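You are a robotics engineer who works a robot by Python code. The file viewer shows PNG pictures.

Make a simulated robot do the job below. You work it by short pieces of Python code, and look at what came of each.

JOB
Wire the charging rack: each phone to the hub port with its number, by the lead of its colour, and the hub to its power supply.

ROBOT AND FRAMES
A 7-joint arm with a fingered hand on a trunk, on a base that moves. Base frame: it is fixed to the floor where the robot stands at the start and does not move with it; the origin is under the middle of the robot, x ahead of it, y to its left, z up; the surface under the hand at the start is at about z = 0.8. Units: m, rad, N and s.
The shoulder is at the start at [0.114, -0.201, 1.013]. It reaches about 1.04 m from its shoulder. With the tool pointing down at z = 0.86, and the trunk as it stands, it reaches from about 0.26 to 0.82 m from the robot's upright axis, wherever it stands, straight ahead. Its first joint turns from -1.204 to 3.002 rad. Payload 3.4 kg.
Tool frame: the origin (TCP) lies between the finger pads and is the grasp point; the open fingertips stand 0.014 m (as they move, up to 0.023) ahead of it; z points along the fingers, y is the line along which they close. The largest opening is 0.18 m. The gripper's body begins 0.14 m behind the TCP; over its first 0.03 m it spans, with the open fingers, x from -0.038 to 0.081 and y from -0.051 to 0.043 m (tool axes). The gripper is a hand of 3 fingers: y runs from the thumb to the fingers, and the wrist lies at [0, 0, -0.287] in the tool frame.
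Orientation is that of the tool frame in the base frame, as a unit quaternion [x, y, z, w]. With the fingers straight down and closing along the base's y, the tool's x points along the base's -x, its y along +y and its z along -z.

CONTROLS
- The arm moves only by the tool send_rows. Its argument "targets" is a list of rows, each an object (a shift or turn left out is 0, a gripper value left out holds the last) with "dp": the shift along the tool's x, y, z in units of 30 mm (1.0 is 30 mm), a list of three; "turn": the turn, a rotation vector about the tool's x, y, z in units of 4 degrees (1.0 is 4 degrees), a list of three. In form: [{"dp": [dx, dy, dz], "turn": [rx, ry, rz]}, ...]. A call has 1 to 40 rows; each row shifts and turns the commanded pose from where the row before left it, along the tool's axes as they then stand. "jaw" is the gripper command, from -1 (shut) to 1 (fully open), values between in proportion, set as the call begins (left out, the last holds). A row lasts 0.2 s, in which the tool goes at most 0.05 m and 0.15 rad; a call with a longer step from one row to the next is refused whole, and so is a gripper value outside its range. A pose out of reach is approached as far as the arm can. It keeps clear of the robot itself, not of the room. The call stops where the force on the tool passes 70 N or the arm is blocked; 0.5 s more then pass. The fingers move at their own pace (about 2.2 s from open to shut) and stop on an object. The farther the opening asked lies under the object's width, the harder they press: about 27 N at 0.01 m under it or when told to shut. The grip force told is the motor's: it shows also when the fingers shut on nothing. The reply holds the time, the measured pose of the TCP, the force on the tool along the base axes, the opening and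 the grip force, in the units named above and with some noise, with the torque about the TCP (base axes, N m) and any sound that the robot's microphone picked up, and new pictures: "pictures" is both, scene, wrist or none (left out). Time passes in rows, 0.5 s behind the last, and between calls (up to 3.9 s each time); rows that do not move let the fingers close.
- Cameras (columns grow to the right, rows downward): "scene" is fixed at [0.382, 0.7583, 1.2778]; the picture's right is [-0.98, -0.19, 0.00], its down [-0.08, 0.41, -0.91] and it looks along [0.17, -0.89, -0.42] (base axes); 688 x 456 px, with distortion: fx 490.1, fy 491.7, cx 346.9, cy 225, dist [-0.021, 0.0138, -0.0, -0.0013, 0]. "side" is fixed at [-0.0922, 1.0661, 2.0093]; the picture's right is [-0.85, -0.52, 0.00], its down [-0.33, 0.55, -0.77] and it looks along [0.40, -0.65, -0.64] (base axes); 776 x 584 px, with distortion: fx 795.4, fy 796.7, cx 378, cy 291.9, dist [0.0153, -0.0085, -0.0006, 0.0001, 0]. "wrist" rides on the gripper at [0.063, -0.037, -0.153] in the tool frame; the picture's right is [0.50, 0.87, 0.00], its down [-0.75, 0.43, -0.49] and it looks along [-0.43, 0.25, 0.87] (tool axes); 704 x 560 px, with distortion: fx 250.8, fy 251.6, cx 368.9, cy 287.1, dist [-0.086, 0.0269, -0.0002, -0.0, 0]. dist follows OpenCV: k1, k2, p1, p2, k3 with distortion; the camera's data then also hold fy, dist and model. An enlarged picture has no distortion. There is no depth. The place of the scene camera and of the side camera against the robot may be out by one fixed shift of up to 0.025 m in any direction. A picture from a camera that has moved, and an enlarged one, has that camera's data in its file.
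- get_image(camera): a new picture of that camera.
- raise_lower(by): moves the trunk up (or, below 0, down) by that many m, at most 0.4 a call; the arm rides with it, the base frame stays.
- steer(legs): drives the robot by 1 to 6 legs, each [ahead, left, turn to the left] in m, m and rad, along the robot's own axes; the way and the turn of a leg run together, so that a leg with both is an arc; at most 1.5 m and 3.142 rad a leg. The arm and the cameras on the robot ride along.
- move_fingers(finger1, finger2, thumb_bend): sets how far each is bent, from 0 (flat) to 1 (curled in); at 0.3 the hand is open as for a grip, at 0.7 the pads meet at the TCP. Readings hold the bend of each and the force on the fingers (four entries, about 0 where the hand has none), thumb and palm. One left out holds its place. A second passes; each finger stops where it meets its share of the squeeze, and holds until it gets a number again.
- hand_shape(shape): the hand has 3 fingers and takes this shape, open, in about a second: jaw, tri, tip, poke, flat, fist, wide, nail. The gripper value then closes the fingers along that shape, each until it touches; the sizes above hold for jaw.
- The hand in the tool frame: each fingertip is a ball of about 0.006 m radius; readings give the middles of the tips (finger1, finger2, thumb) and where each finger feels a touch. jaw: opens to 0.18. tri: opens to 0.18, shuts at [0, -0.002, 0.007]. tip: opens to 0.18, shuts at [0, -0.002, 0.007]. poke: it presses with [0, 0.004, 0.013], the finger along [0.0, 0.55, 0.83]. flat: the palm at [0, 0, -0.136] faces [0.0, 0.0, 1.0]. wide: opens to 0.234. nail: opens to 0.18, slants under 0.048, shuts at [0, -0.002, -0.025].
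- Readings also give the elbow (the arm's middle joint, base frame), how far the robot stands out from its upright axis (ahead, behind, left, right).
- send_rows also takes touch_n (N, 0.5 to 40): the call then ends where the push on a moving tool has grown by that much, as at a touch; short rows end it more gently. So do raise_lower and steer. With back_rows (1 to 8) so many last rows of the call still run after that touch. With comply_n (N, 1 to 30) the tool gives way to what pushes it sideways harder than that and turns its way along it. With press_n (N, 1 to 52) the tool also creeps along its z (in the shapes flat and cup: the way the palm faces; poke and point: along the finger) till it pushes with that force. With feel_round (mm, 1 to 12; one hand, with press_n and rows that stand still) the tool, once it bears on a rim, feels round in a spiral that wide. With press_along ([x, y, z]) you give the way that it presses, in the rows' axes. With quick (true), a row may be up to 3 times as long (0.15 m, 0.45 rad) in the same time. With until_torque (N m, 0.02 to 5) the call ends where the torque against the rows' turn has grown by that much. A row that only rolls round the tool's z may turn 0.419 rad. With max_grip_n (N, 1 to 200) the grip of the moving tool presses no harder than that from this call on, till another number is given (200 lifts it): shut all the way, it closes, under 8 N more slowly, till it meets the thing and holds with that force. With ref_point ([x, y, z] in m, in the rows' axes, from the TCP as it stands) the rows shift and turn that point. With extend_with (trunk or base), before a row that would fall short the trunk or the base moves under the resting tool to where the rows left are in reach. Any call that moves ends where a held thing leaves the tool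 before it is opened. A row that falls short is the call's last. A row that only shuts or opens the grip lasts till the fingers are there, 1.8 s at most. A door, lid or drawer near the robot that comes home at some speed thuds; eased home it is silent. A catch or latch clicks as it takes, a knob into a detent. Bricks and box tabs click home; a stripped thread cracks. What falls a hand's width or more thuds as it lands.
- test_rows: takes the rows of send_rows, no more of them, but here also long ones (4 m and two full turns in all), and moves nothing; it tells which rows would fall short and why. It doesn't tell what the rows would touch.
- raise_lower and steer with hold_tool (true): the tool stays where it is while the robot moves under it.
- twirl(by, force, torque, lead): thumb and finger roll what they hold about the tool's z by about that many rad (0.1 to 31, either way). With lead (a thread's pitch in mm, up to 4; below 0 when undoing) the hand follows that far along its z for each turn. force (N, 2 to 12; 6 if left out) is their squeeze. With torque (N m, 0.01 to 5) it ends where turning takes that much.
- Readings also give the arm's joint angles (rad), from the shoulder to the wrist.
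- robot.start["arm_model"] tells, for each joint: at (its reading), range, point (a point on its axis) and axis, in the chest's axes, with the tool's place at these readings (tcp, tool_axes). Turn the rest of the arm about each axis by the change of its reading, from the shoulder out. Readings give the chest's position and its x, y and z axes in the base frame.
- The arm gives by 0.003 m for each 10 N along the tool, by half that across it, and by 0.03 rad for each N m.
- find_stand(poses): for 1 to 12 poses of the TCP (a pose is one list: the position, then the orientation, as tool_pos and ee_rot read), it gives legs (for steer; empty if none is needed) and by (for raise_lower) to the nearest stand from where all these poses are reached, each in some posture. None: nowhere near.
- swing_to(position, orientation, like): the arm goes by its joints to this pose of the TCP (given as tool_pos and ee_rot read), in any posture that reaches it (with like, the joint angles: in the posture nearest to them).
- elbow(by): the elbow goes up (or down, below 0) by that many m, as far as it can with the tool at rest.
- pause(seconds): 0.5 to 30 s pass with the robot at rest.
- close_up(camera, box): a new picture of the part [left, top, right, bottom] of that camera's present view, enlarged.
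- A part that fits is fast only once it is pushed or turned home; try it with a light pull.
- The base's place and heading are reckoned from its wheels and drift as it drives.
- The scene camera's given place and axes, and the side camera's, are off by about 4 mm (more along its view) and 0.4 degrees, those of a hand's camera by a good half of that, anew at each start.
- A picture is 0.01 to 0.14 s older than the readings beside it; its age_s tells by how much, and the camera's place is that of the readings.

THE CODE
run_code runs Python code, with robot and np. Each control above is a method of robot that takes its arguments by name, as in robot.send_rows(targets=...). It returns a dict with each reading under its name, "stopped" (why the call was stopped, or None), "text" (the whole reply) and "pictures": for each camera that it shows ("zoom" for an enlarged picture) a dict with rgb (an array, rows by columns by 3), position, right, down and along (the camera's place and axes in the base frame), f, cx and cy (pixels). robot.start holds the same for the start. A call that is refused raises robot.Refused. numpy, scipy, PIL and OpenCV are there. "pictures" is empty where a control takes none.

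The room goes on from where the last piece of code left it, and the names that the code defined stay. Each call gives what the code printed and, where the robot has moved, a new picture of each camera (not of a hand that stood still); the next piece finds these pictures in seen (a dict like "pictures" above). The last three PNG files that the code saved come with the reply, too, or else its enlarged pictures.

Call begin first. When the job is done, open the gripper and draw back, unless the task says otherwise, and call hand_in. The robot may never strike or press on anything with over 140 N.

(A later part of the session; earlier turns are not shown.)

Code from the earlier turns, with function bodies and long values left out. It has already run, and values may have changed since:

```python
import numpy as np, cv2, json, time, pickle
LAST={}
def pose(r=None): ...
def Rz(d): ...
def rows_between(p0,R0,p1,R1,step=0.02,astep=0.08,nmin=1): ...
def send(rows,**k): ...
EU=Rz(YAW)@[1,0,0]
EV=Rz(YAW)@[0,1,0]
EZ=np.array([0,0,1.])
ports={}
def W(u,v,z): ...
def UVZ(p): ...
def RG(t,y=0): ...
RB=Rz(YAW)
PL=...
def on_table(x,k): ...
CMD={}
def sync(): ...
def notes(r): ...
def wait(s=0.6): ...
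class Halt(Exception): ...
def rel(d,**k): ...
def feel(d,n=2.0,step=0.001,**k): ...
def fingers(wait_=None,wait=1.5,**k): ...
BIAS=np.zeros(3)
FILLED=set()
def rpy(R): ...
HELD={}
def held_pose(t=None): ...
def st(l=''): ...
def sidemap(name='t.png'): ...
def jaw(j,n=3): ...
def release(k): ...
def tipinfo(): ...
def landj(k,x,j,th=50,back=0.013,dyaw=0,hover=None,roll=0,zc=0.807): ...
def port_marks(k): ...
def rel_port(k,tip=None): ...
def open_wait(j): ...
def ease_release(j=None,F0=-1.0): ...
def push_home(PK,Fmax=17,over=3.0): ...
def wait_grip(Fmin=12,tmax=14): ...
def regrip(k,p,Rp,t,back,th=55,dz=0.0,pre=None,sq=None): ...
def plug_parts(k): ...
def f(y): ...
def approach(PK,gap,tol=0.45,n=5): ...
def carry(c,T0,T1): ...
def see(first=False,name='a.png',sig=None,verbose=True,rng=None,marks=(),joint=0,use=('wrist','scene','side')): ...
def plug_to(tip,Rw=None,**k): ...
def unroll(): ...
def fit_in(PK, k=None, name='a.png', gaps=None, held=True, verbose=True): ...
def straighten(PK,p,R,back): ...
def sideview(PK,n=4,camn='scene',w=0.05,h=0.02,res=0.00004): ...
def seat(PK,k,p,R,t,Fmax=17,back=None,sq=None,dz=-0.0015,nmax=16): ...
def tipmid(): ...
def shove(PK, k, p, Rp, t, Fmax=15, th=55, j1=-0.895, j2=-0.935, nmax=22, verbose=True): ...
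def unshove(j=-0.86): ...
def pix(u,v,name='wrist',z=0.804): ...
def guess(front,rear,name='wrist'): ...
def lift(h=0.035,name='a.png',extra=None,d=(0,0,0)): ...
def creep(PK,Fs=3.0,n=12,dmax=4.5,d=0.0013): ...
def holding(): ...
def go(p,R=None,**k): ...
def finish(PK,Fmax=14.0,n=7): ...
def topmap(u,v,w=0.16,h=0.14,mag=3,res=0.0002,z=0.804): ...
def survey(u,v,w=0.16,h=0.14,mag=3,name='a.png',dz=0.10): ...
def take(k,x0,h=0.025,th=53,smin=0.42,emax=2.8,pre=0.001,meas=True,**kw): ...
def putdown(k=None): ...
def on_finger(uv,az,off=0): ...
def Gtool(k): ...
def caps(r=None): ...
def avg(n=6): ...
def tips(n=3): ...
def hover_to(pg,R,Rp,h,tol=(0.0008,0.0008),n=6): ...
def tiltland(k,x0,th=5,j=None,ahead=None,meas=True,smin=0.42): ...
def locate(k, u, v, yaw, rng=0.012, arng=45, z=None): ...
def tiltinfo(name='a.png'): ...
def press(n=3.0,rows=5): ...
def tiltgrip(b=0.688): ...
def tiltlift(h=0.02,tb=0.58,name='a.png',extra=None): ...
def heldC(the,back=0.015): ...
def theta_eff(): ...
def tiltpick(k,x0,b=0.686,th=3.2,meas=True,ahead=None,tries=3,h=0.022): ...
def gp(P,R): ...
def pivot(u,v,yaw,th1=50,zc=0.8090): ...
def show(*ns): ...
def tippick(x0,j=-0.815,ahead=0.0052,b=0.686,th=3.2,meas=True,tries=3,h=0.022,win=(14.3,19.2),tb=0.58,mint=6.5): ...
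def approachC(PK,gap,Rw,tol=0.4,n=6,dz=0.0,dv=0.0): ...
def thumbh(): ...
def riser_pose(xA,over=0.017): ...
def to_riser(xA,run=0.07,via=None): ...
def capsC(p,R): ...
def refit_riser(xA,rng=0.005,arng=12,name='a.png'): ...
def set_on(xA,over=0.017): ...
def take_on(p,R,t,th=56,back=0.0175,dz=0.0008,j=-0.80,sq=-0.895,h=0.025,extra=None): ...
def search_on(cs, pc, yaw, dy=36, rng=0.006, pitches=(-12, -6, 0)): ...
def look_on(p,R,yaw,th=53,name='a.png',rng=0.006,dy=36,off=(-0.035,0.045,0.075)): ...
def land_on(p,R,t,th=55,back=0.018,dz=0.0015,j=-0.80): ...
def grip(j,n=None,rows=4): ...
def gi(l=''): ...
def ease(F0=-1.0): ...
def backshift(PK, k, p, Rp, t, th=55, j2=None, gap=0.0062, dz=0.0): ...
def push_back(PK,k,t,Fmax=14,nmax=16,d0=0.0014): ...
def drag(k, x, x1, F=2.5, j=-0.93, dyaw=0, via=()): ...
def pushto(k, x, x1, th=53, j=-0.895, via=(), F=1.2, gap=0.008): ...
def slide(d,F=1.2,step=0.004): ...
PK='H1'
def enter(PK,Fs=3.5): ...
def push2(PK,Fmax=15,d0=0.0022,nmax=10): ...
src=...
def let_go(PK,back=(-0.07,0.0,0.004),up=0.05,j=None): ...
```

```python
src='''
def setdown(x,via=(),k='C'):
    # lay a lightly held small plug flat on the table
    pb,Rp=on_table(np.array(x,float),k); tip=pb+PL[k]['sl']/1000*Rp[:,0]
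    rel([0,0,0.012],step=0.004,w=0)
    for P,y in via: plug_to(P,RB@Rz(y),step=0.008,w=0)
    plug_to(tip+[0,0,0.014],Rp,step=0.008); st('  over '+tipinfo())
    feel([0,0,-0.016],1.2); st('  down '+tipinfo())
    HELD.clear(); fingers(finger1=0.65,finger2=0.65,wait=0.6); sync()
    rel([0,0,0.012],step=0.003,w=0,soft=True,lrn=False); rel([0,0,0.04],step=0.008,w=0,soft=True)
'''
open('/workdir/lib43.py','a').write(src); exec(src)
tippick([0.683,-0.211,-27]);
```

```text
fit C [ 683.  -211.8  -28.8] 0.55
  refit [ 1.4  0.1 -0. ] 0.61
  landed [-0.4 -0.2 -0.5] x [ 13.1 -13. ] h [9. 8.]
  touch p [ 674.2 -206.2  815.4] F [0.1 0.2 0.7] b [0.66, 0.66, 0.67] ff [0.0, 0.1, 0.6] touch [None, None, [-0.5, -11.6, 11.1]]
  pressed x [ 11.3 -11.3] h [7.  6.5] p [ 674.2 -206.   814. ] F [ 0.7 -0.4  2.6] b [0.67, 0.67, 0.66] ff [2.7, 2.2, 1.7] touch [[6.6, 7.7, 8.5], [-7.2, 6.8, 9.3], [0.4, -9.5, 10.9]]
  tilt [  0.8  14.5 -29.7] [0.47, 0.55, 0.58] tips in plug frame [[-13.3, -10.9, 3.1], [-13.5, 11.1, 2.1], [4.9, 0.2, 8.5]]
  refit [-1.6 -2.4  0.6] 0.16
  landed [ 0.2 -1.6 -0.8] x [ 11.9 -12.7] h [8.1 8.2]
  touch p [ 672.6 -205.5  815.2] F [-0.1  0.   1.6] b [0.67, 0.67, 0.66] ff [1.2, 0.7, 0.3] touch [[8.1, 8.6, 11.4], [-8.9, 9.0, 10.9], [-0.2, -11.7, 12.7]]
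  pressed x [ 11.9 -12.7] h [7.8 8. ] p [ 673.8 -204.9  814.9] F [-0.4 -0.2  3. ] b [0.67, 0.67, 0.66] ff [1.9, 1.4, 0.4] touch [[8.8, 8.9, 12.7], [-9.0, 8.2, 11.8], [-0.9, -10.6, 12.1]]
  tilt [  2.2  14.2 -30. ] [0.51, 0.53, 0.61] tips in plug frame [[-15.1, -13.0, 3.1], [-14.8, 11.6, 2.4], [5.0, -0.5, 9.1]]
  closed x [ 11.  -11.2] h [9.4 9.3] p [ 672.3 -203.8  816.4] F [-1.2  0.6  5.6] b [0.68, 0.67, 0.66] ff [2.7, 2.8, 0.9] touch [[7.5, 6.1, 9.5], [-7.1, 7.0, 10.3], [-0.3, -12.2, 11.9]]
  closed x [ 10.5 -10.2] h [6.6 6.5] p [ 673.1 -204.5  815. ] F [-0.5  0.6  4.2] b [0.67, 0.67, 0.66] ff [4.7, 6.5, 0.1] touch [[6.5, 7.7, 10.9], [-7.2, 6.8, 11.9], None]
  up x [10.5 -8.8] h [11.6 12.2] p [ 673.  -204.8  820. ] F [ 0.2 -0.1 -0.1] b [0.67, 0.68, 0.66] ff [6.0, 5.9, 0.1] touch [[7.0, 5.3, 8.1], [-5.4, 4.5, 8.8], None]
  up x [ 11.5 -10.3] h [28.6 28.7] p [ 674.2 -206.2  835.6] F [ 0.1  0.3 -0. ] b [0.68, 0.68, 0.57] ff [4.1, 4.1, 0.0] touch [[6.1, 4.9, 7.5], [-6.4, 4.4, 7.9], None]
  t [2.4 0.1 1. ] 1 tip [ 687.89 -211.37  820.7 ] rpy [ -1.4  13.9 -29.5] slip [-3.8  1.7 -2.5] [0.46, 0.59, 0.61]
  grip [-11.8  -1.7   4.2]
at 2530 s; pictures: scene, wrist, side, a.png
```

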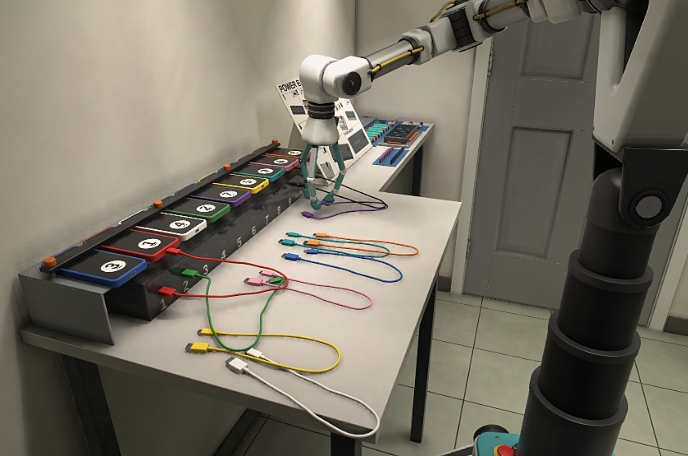

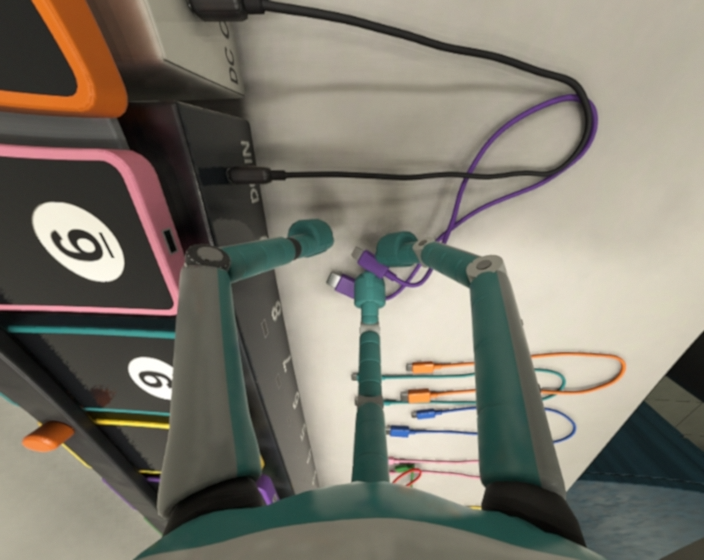

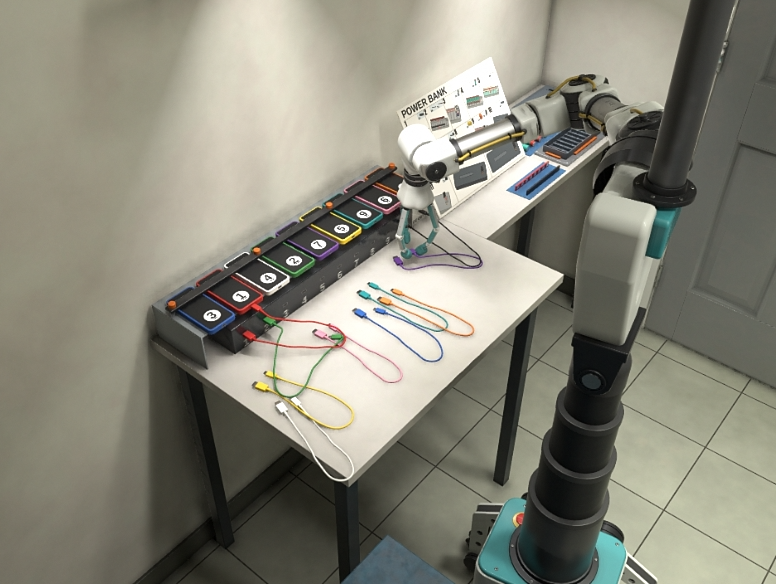

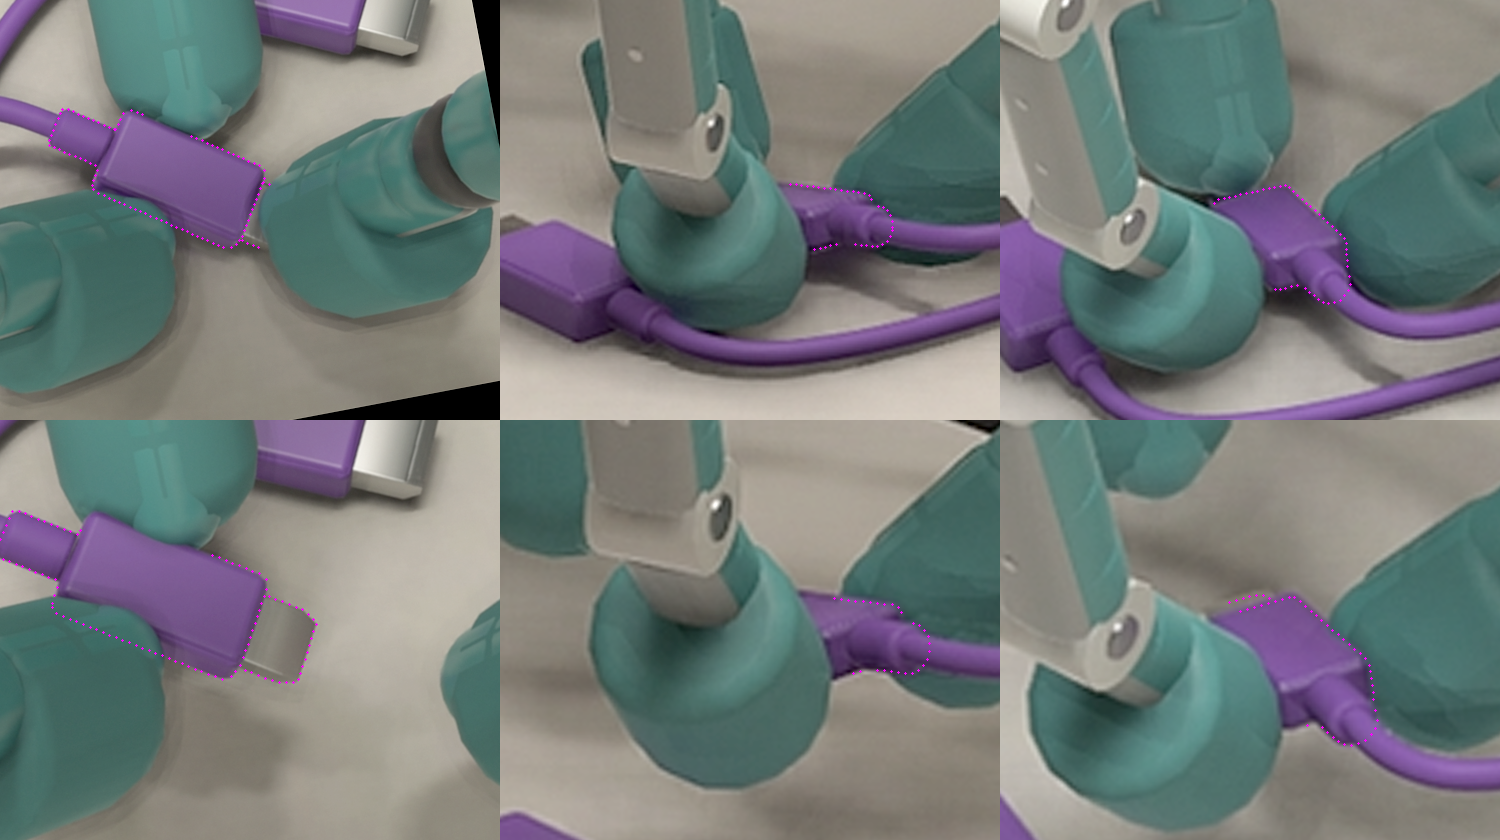

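```python
setdown([0.545,-0.17,20],via=[(W(0.62,-0.185,0.835),-5)])
jaw(-0.795)
take('A',[0.701,-0.178,-27]); gi(); print(theta_eff())
```

```text
over x [ 11.5 -10.3] h [20.3 20.9] p [ 532.9 -175.8  828.4] F [ 0.1 -0.1 -0. ] b [0.68, 0.68, 0.57] ff [4.1, 4.1, 0.1] touch [[6.7, 5.0, 6.8], [-6.1, 5.4, 7.6], None]
  down x [ 10.4 -10.6] h [8.5 8.1] p [ 532.4 -174.7  817.2] F [ 0.4 -0.1  1.2] b [0.67, 0.67, 0.57] ff [2.2, 2.2, 0.0] touch [[5.7, 6.2, 7.8], [-6.7, 5.9, 8.5], None]
fit A [ 701.2 -178.3  -22.2] 0.62
  landed [-1.2  2.1  1.6] x [ 12.6 -14.5] h [8.3 7.6]
  touch p [ 681.7 -168.1  818.6] F [-0.5 -0.1  1.5] b [0.66, 0.66, 0.66] ff [1.4, 1.3, 0.0] touch [[10.0, 10.1, 10.6], [-10.6, 9.7, 11.5], None]
  sq x [ 13.2 -13.2] h [7.2 7.6] p [ 683.7 -169.5  817.9] F [-0.   0.   1.8] b [0.66, 0.66, 0.67] ff [3.6, 3.5, 0.1] touch [[8.6, 8.0, 9.4], [-10.4, 7.8, 10.4], None]
  lifted p [ 681.4 -169.3  840.2] F [-0.1 -0.3 -0.2] b [0.67, 0.67, 0.67] ff [6.6, 6.7, 0.0] touch [[8.0, 6.7, 8.1], [-8.4, 5.8, 7.7], None]
  t [1.2 0.6 0.7] 4 tip [ 711.18 -178.33  826.06] rpy [ -0.6   0.9 -21.5] slip [-1.3  2.1 -1.6] [0.46, 0.62, 0.58]
  grip in plug frame [-18.8  -1.9   4.5]
 tips [[12.4, 7.0, 7.0], [-12.4, 7.4, 7.7], [-0.1, -13.0, 6.5]] ff [8.4, 8.3, 0.0] w 0.0137 gf 0.1 F [ 0.2 -0.  -0. ] touch [[8.2, 6.3, 6.5], [-7.5, 5.9, 8.0], None]
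53.94949307345544
at 2569 s; pictures: scene, wrist, side, a.png
```

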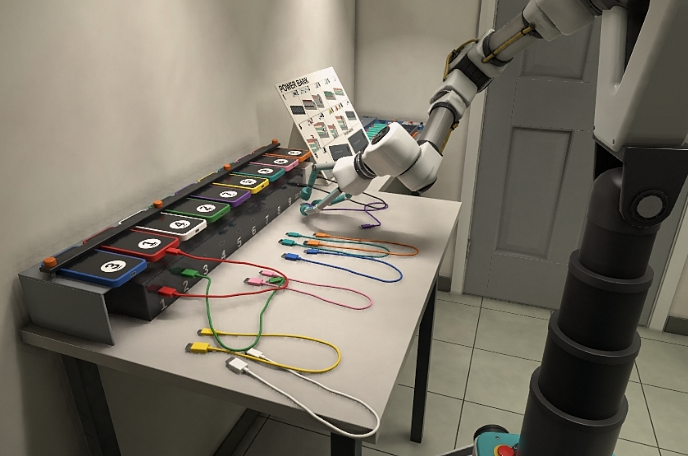

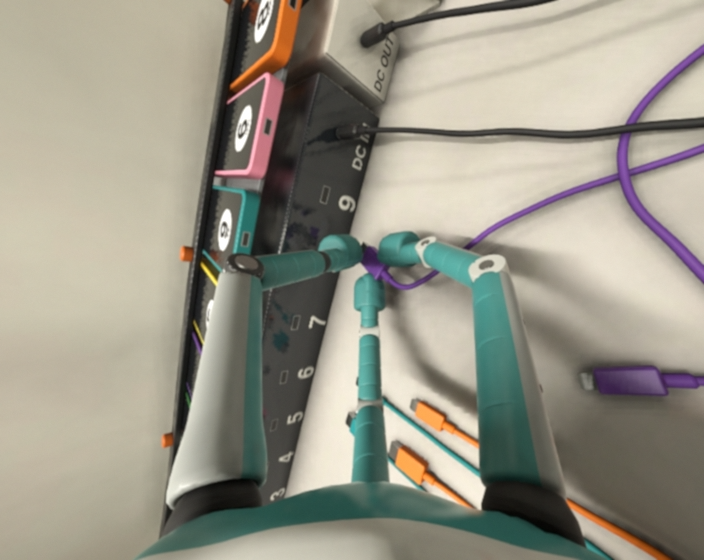

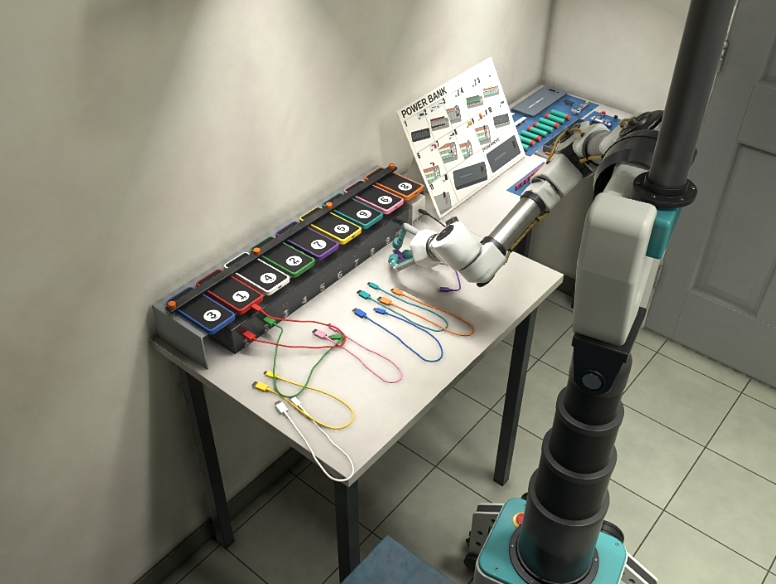

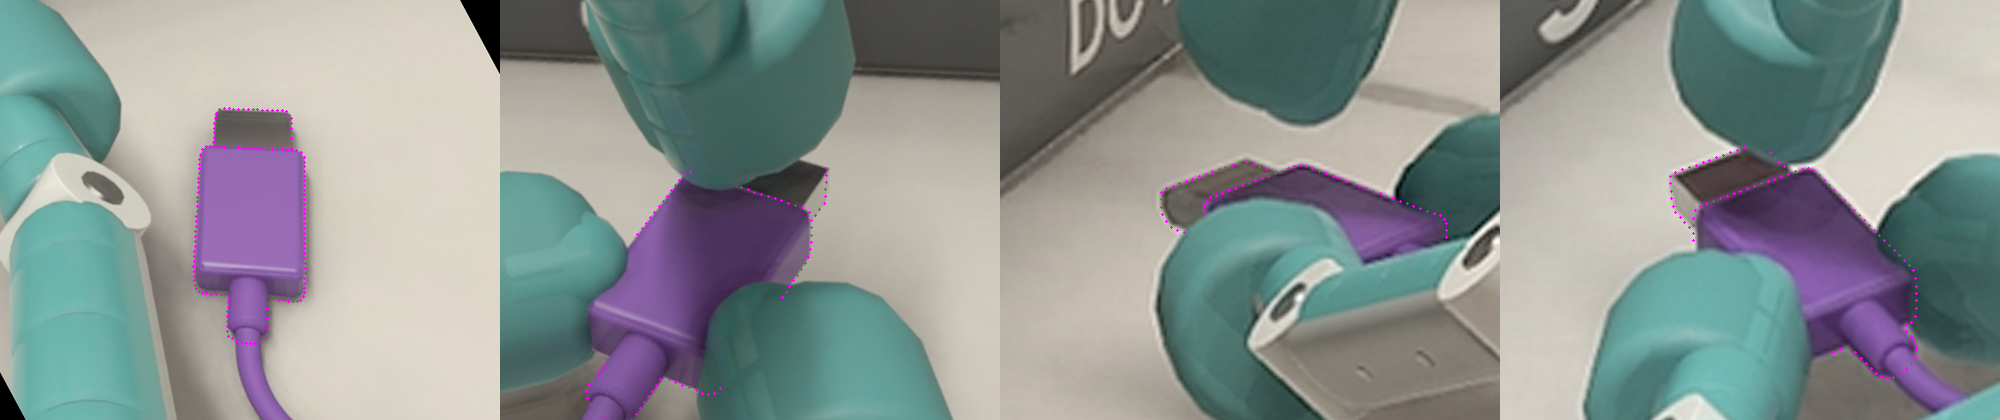

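```python
src='''
def insertA(PK,**lg):
    plug_to(ports[PK]-0.04*EU,step=0.008); see(True,marks=[port_marks(PK)],rng=0.003,name=None)
    wait_grip(12); p,R,t=enter(PK); e=rel_port(PK,p); a=rpy(R)
    if e[0]<-PL['A']['sl']+1.2 or max(abs(a[1]),abs(a[2]))>5: raise Halt('not entered well')
    sn=push2(PK); p,R,t,img=fit_in(PK)
    if rel_port(PK,p)[0]<-0.6: raise Halt('not home')
    return let_go(PK,**lg)
'''
open('/workdir/lib43.py','a').write(src); exec(src)
PK='H7'
plug_to(W(0.705,-0.13,0.85),step=0.008,w=0)
insertA(PK,back=(-0.04,0.0,0.03),up=0.03);
```

```text
t [1.4 0.9 0.3] 4 tip [718.87 -93.13 839.01] rpy [ 2.7 -0.1  0.9] slip [ 2.4 -1.3  1.3] [0.5, 0.51, 0.61]
  grip [12.1, 12.2] after 3 s
  t [0.5 0.1 0.1] 4 tip [745.59 -91.99 839.87] rpy [-0.5 -0.5 -1.1] slip [-1.4  0.3 -0.2] [0.48, 0.45, 0.44]
  approach [-4.04 -0.02  0.29] tries 1
  t [-0.3 -0.2  0.5] 4 tip [754.01 -92.69 840.44] rpy [-0.3  0.2 -0.3] slip [0.5 0.5 0.4] [0.45, 0.45, 0.41]
  before [-4.37  0.11  1.14]
  approach [-3.56  1.35  0.69] tries 4
  creep [(-2.0, -1.2, 0.4, -0.1), (-2.2, -0.9, -0.0, -0.1), (0.3, -0.8, -0.3, -0.5), (1.5, 0.8, -0.0, -1.4), (1.6, 0.8, -0.2, -2.0), (0.6, 0.2, -2.1, -3.1), (1.9, 0.8, -2.0, -3.4), (2.0, 0.3, -0.7, -5.1)]
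  crept p [728.8 -92.9 850.8] F [-5.1 -1.5  0.5] b [0.67, 0.67, 0.67] ff [18.5, 17.1, 0.1] touch [[8.1, 7.4, 6.6], [-7.6, 5.9, 6.7], None]
  in H7 front [-6.45  0.57 -0.68] rpy [ 0.3 -3.3 -1. ] [0.49, 0.48, 0.46] t [-0.4  0.4  1. ]
!! heard: snap
  push [(-3.0, -7.5, 0.0), (-2.9, -9.1, 0.0), (-2.3, -11.2, 0.0), (-0.3, -12.6, 0.0), (3.9, -8.4, 2.7), (3.7, -10.9, 5.6)] SNAP
  end p [739.  -92.3 851.2] F [-11.1  -0.   -0.4] b [0.68, 0.68, 0.67] ff [16.6, 15.5, 7.6] touch [[8.0, 5.5, 8.6], [-8.3, 6.0, 7.1], [-2.2, -11.8, 14.4]]
  in H7 front [-0.83  0.31 -0.16] rpy [-0.9  1.1 -1.9] [0.46, 0.4, 0.42] t [-0.1  1.6  0.7]
Traceback (most recent call last):
  File "code214", line 13, in <module>
    insertA(PK,back=(-0.04,0.0,0.03),up=0.03);
    ~~~~~~~^^^^^^^^^^^^^^^^^^^^^^^^^^^^^^^^^^
Halt: not home
at 2599 s; pictures: scene, wrist, side, a.png
```

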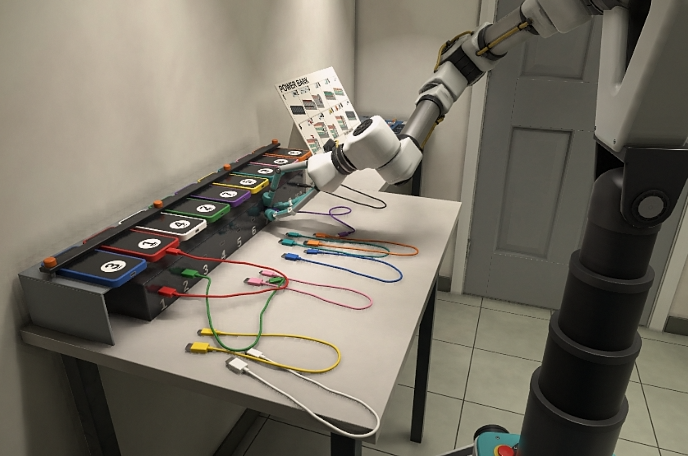

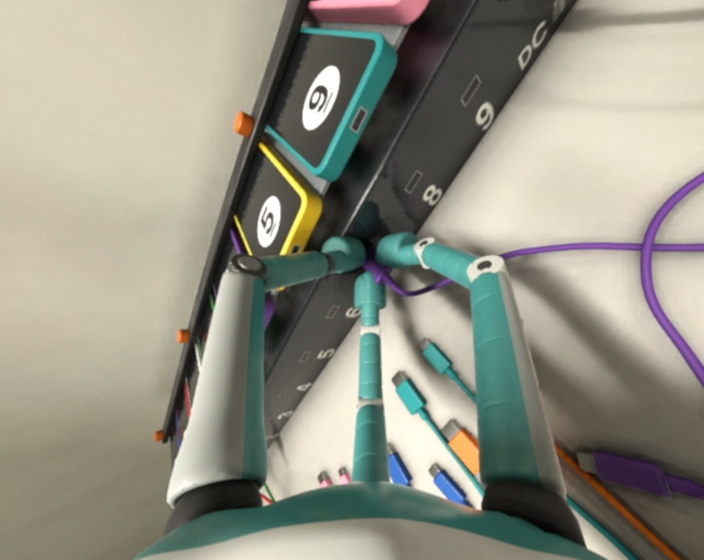

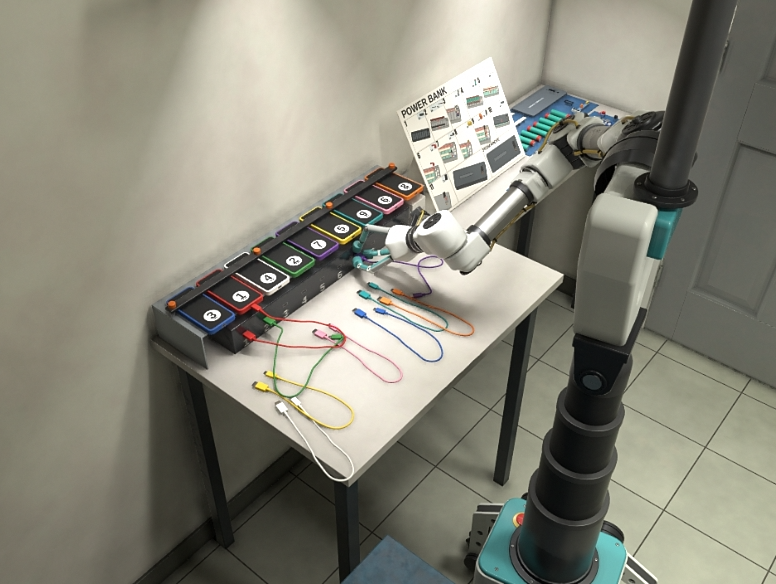

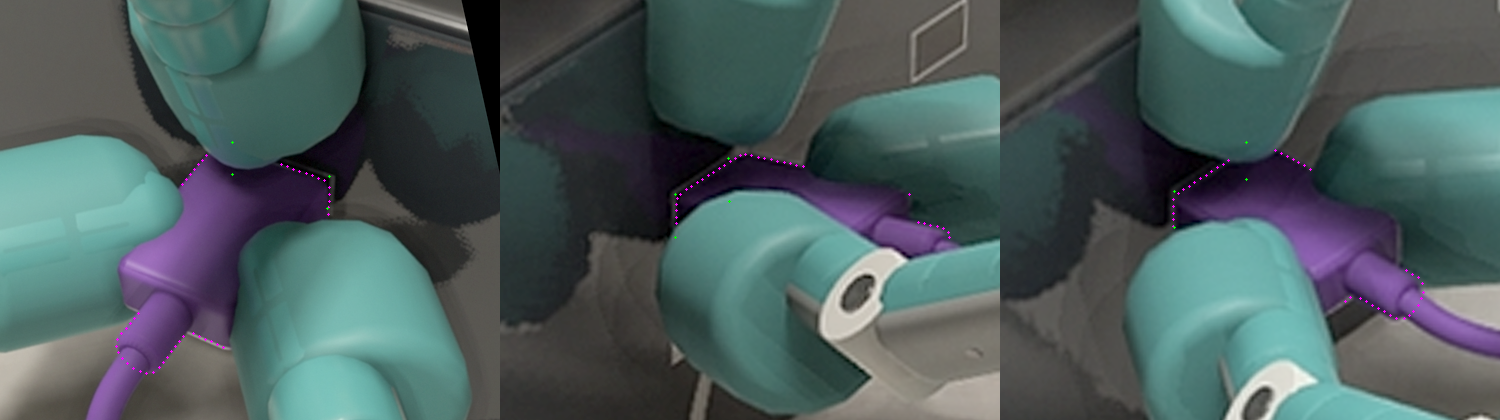

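```python
src='''
def backshift(PK,k,p,Rp,t,th=55,j2=None,gap=0.0068,dz=0.0):
    # from a side grip on a half-seated plug to just behind its back face
    j2=j2 or {'A':-0.895,'C':-0.92}[k]; ease(); rel(-0.001*EU,lrn=False,w=0); ok=open_wait({'A':-0.765,'C':-0.80}[k]); sync(); HELD.clear()
    L=PL[k]['L']/1000; R=RG(th,0); G=np.array([0,0.0051,0.007]); Gw=p-(L+gap)*Rp[:,0]; Gw[2]=0.5*(Gw[2]+ports[PK][2])+dz; pg=Gw-t-R@G
    go(pg,R,step=0.003,astep=0.03)
    for i in range(4):
        e=UVZ(pose()[0]-pg)*1000
        if max(abs(e[1]),abs(e[2]))<0.7 and e[0]<1: break
        go(pg+0.0007*EU*(i%2*2-1),R,step=0.002)
    print('  astride',np.round(e,1)); jaw(j2,3); wait(0.5); st('  narrowed '+tipinfo())
def push_back(PK,k,t,Fmax=14,nmax=14,d0=0.0015,snapped=False,Fdone=9.5):
    L=PL[k]['L']; log=[]; snapd=snapped; after=0
    for i in range(nmax):
        m=rel_port(PK,np.mean([tipmid()],0)+t); F=UVZ(LAST['mean force'])
        d=d0*EU-np.clip(m[1]*0.0002,-0.0004,0.0004)*EV*(abs(m[1])>1)-np.clip(m[2]*0.0002,-0.0004,0.0004)*EZ*(abs(m[2])>1)
        rel(d,lrn=False,w=0,soft=True); txt=LAST['text']; wait(0.5); txt+=LAST['text']
        if 'snap' in txt: snapd=True
        elif snapd: after+=1
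        F=UVZ(LAST['mean force']); m=rel_port(PK,tipmid()+t); T=np.array(LAST['fingertips'])*1000
        log.append(tuple(round(float(x),1) for x in (m[0],m[1],m[2],F[0],(T[0,0]-T[1,0])/2)))
        if F[0]<-Fmax or m[0]>-(L-1.0) or (after>=1 and F[0]<-Fdone): break
    print('  push (u,v,z,F,x)',log,'SNAP' if snapd else ''); st('  end')
    return snapd
'''
open('/workdir/lib43.py','a').write(src); exec(src)
p,R=held_pose(HELD['t']); t=HELD['t']
backshift(PK,'A',p,R,t); push_back(PK,'A',t,snapped=True)
let_go(PK,back=(-0.04,0.0,0.03),up=0.03,j=-0.80);
```

```text
astride [-1.3 -0.  -1.5]
  narrowed x [ 9.3 -9.8] h [37.8 38. ] p [724.1 -93.9 847.1] F [-3.  -0.   0.2] b [0.68, 0.68, 0.68] ff [1.8, 0.9, 0.0] touch [[7.8, 3.2, 10.8], [-8.7, 3.4, 11.8], None]
  push (u,v,z,F,x) [(-31.4, -1.1, -1.4, -3.9, 10.2), (-30.4, -1.4, -1.9, -6.2, 10.8), (-30.9, -1.8, -2.3, -8.1, 10.2), (-28.9, -0.3, -1.2, -9.1, 10.4), (-28.6, -0.9, -1.2, -11.3, 9.9)] SNAP
  end p [727.7 -94.7 846.3] F [-11.3  -1.7  -0. ] b [0.68, 0.68, 0.68] ff [11.2, 3.2, 0.0] touch [[8.6, 4.2, 9.3], [-5.9, 4.2, 8.5], None]
  open p [724.6 -94.2 847.6] F [-0.3  0.2 -0.1] b [0.66, 0.66, 0.66] ff [0.0, 0.0, 0.1] touch []
  in H7 front [ 0.53  0.09 -0.01] rpy [-0.5  1.3 -1.4] [0.54, 0.61, 0.62] t [-0.2 -0.   0.6]
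  SEATED H7
at 2632 s; pictures: scene, wrist, side, a.png
```

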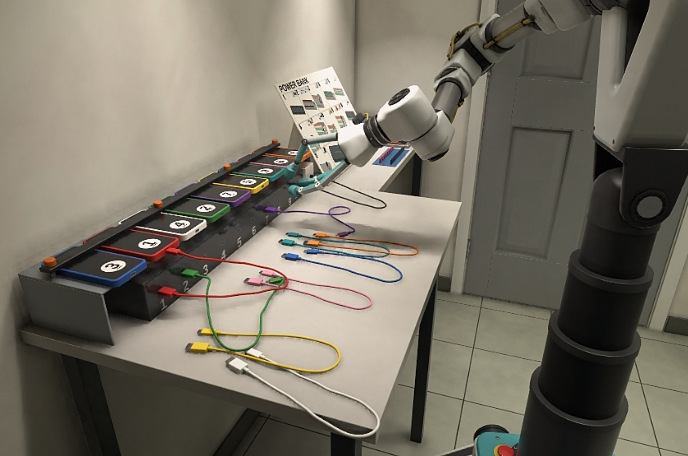

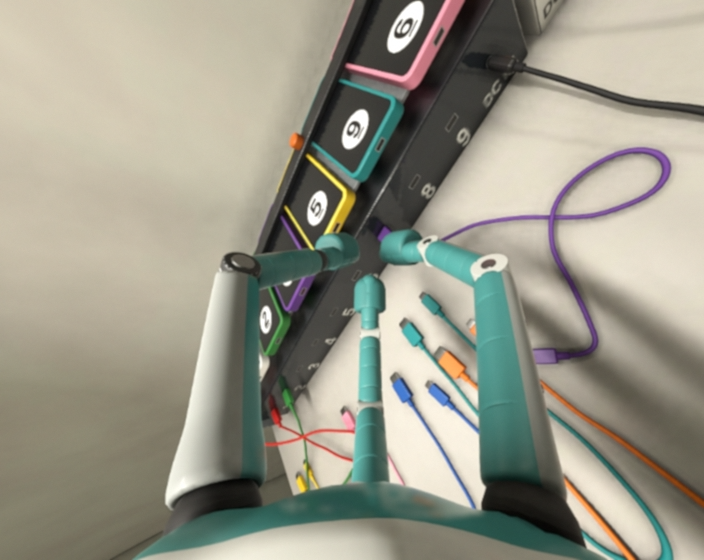

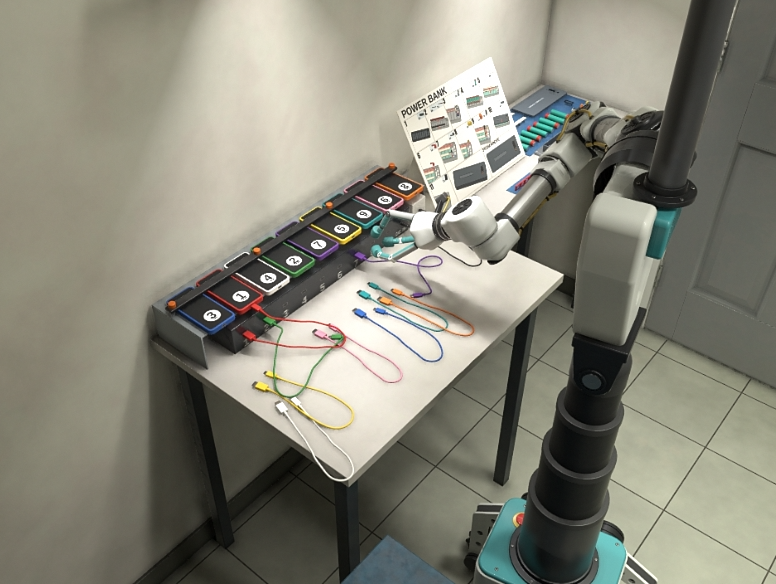

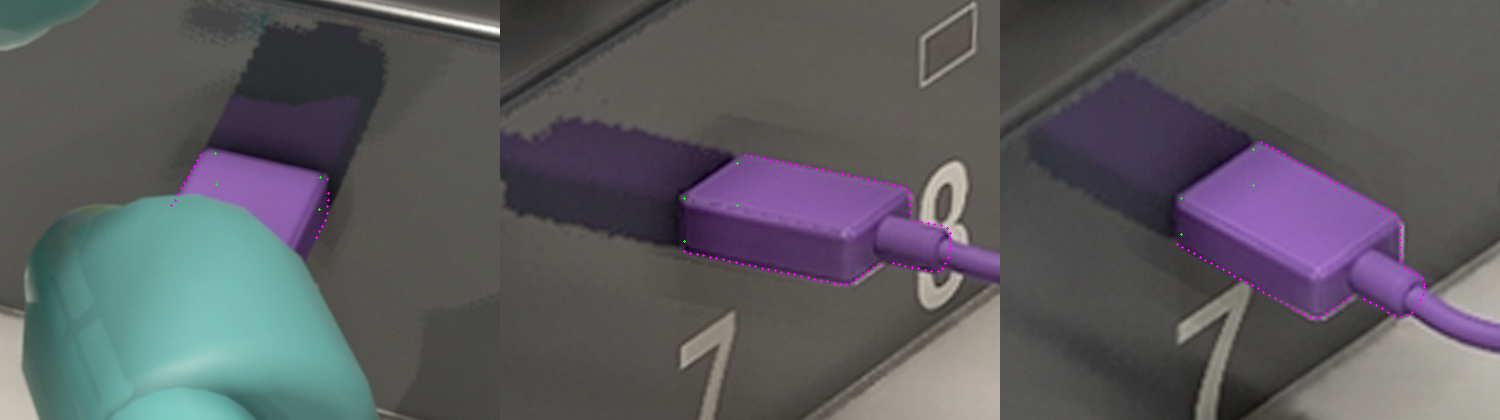

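```python
go(W(0.63,-0.02,0.95),RG(50,0),w=0)
survey(0.60,-0.09,0.28,0.24,1.7,dz=0.12);
```

```text
at 2637 s; pictures: scene, wrist, side, a.png
```

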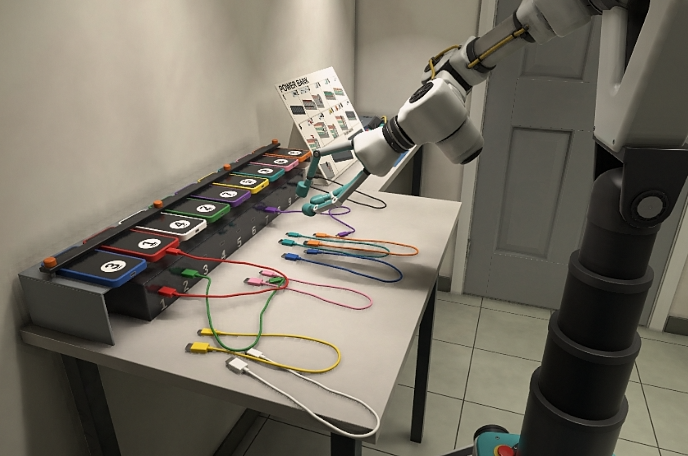

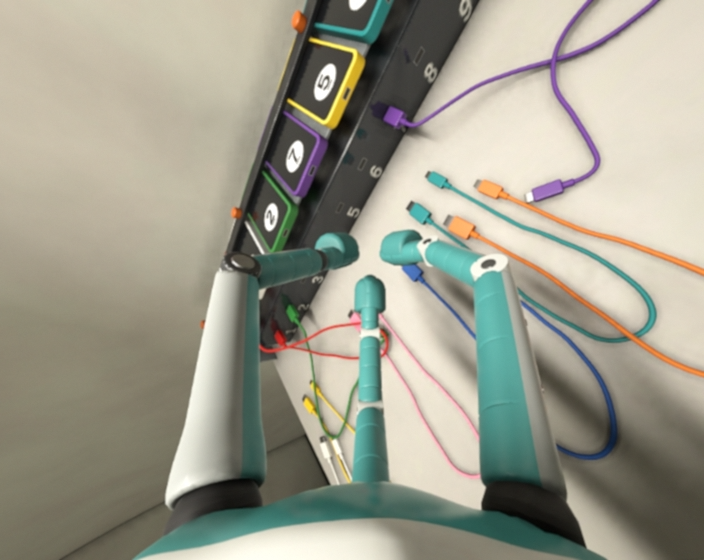

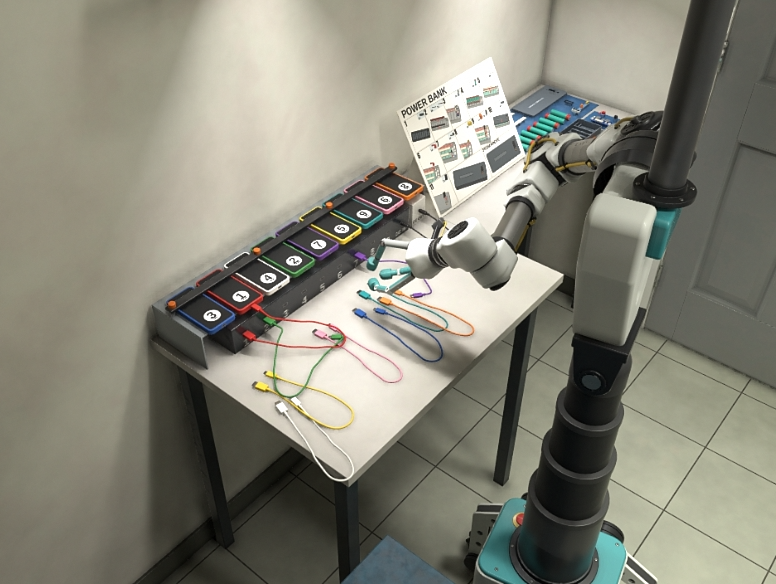

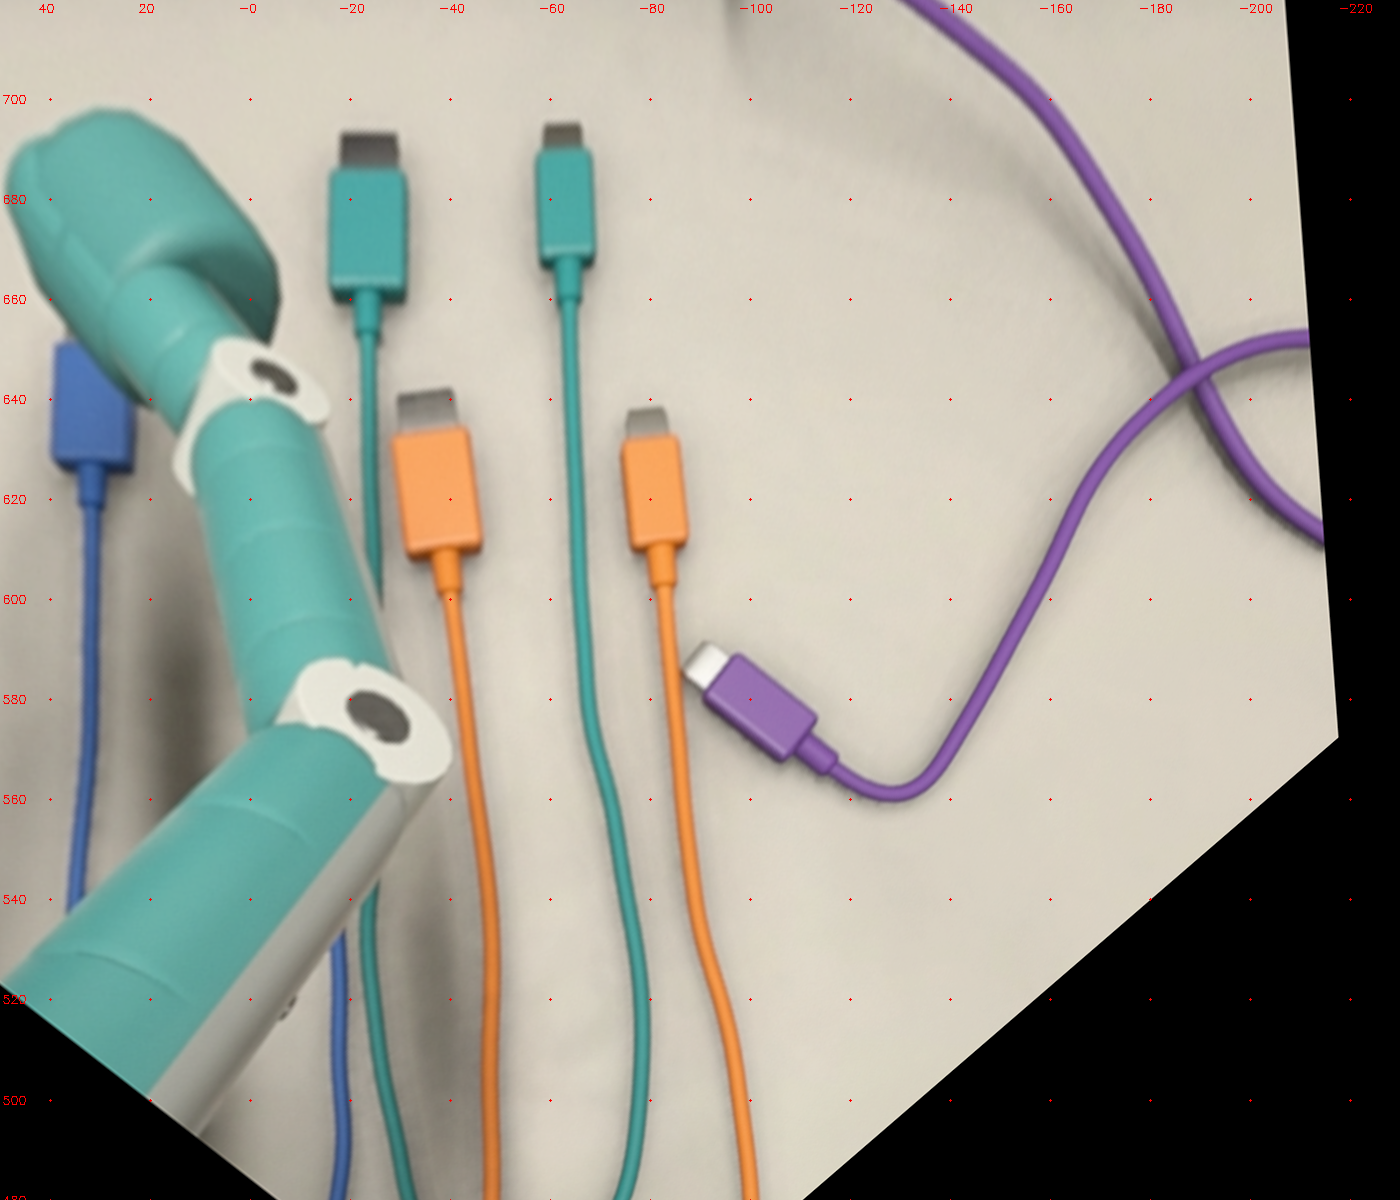

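```python
src='''
def sweep(pts,yaw,th=-11,j=-0.3,F=1.2):
    # slide the thumb tip over the table through pts (u,v); the other fingers stay a centimetre higher
    HELD.clear(); jaw(j,5); T=tips(2)[2]; R=RG(th,yaw)
    tg=lambda q: W(q[0],q[1],0.8075)-BIAS-R@T
    go(tg(pts[0])+[0,0,0.04],R,step=0.012,w=0); go(tg(pts[0])+[0,0,0.013],R,step=0.006)
    feel([0,0,-0.018],1.3); print('  landed',np.round(UVZ(pose()[0]-tg(pts[0]))*1000,1)); st('  touch')
    rows=[]; pa=CMD['p'].copy()
    for q in pts[1:]:
        pg=tg(q); pg[2]=pa[2]; rows+=rows_between(pa,R,pg,R,0.004,0.04); pa=pg
    r=send(rows,press_n=F,press_along=(R.T@[0,0,-1.]).tolist()); notes(r); wait(0.5); sync(); st('  swept')
    d=W(pts[-2][0]-pts[-1][0],pts[-2][1]-pts[-1][1],0); d*=0.003/np.linalg.norm(d)
    rel(d+[0,0,0.012],step=0.004,w=0,soft=True,lrn=False); rel([0,0,0.04],w=0,soft=True)
'''
open('/workdir/lib44.py','w').write(src); exec(src)
sweep([(0.665,-0.081),(0.663,-0.056)],-80)
jaw(-0.7); go(W(0.63,-0.02,0.90),RG(30,-10),w=0); survey(0.63,-0.06,0.16,0.16,2.6);
```

```text
landed [-1.5 -0.7  0.4]
  touch p [657.4 -46.2 822.1] F [0.4 0.  1. ] b [0.56, 0.56, 0.56] ff [0.1, 0.0, 1.0] touch [None, None, [-0.4, -40.8, 14.6]]
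  swept p [654.9 -20.7 820.6] F [-0.4 -0.1  0.6] b [0.56, 0.56, 0.56] ff [0.1, 0.0, 0.7] touch [None, None, [-2.2, -38.6, 13.8]]
at 2665 s; pictures: scene, wrist, side, a.png
```

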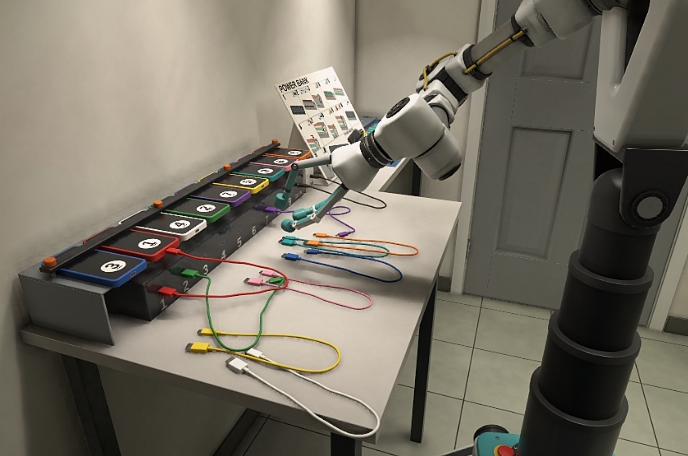

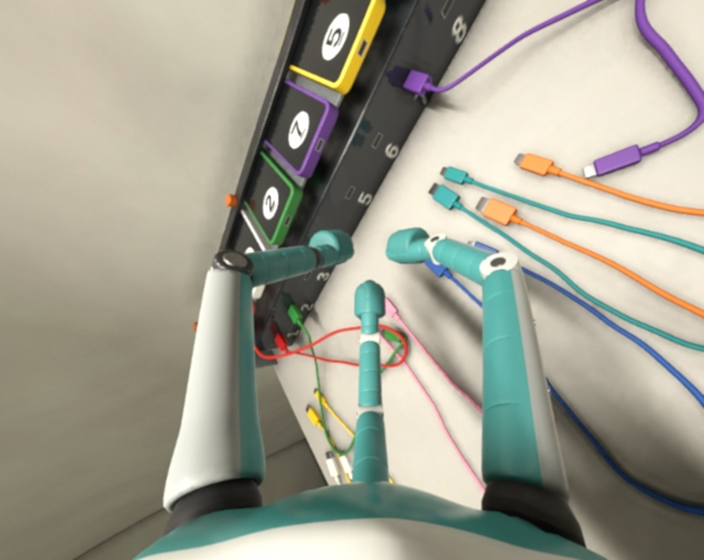

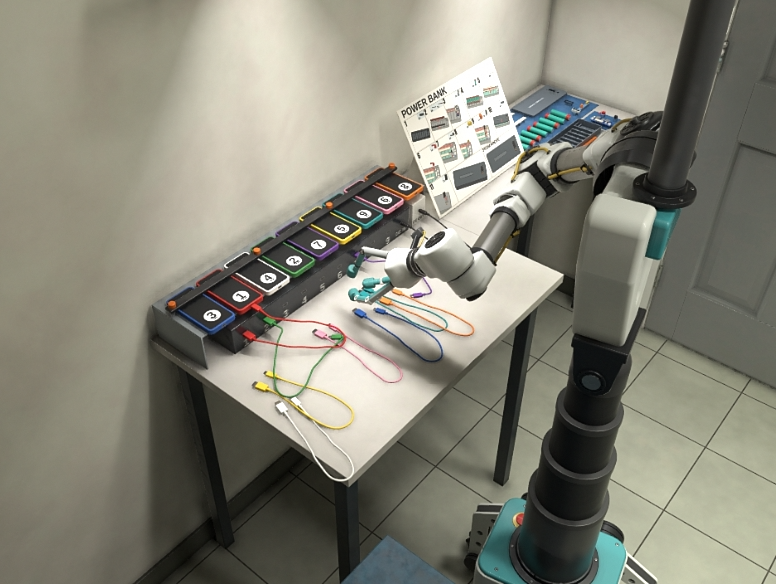

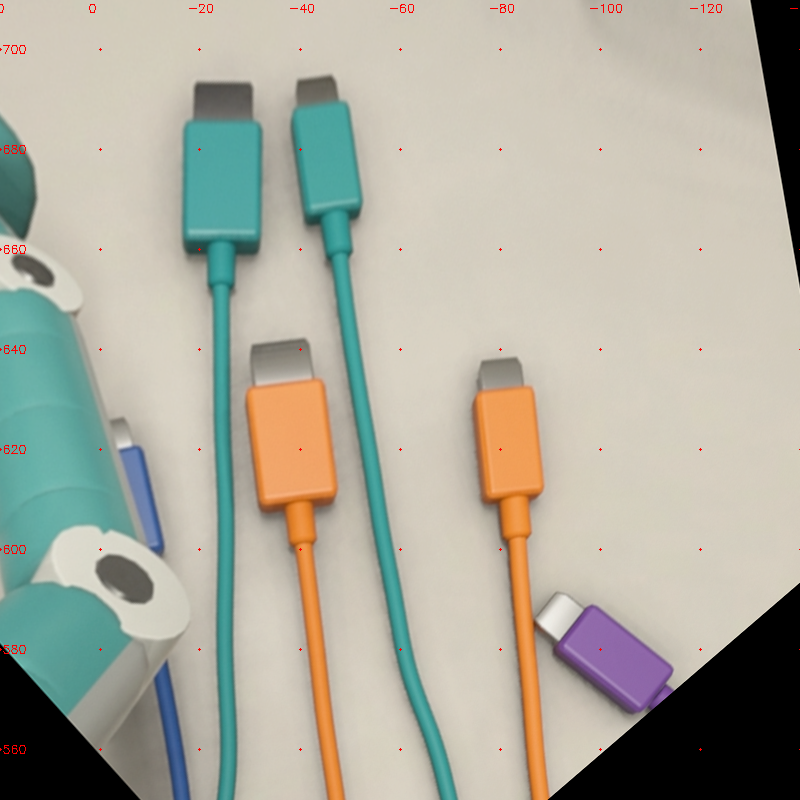

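```python
xr,s=locate('C',0.632,-0.081,4,0.004,9)
xA,s=locate('A',0.633,-0.037,7,0.004,9)
tippick(xr)
to_riser(xA,run=0.012); xA2,s=refit_riser(xA,0.003,6)
```

```text
locate C [632.  -80.8   5.8] 0.64
locate A [632.6 -36.8   7. ] 0.64
fit C [631.2 -80.2   6.1] 0.63
  refit [ 0.9 -0.   0.2] 0.64
  landed [ 1.  -1.  -1.5] x [ 12.9 -12.6] h [7.2 7.3]
  touch p [622.5 -82.3 814.4] F [0.1 0.4 1.7] b [0.66, 0.66, 0.66] ff [0.1, 0.0, 1.7] touch [None, None, [0.0, -12.0, 12.4]]
  pressed x [ 12.9 -12.6] h [7.  7.1] p [622.7 -82.3 814.2] F [1.2 0.3 2.7] b [0.66, 0.66, 0.66] ff [0.5, 0.7, 2.0] touch [[11.1, 9.7, 15.0], [-10.1, 9.8, 13.8], [0.1, -12.1, 11.4]]
  tilt [ 1.8 11.3  5.9] [0.62, 0.49, 0.55] tips in plug frame [[-16.4, -13.4, 1.9], [-15.7, 11.7, 1.4], [5.3, 0.3, 7.4]]
  closed x [ 10.3 -10.3] h [7.4 6.6] p [621.9 -81.4 814.7] F [-0.5 -0.1  3. ] b [0.67, 0.67, 0.66] ff [4.0, 3.7, 1.1] touch [[7.8, 8.3, 12.0], [-7.6, 6.7, 10.5], [-0.1, -10.7, 11.6]]
  closed x [  9.7 -11.6] h [6.2 8.5] p [622.2 -81.6 814.5] F [-1.  -0.2  3.6] b [0.68, 0.68, 0.66] ff [5.3, 3.7, 1.8] touch [[6.3, 4.3, 8.9], [-6.4, 3.7, 7.3], [-1.2, -11.5, 11.1]]
  up x [ 10.1 -11. ] h [11.6 11.3] p [622.5 -82.3 819.9] F [ 0.4  0.1 -0. ] b [0.67, 0.67, 0.66] ff [3.7, 3.6, 0.3] touch [[6.1, 7.3, 8.0], [-5.2, 6.4, 7.9], [-1.0, -9.0, 10.5]]
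  up x [  9.8 -11.1] h [28.3 28.3] p [621.8 -82.8 836. ] F [-0.2 -0.2 -0. ] b [0.67, 0.68, 0.57] ff [3.8, 3.9, 0.0] touch [[4.7, 7.5, 7.9], [-6.2, 6.8, 7.6], None]
  t [2.1 0.1 1.1] 1 tip [638.47 -85.61 823.62] rpy [  1.9   7.5 -11.4] slip [ 0.3 -3.2  1. ] [0.47, 0.5, 0.53]
  grip [-15.   -1.1   2.7]
  over x [  9.5 -11.1] h [21.6 21.2] p [614.  -38.7 830.1] F [ 0.   0.2 -0.4] b [0.67, 0.68, 0.57] ff [3.8, 3.8, 0.0] touch [[5.7, 7.6, 8.6], [-6.7, 5.9, 8.4], None]
  t [2.  0.4 0.2] 3 tip [632.18 -36.55 819.47] rpy [2.1 0.3 6.3] slip [-0.2  0.3  0.6] [0.52, 0.6, 0.63]
  theta 11.4
  riser [631.1 -35.4   6.8] 0.57
at 2703 s; pictures: scene, wrist, side, a.png
```

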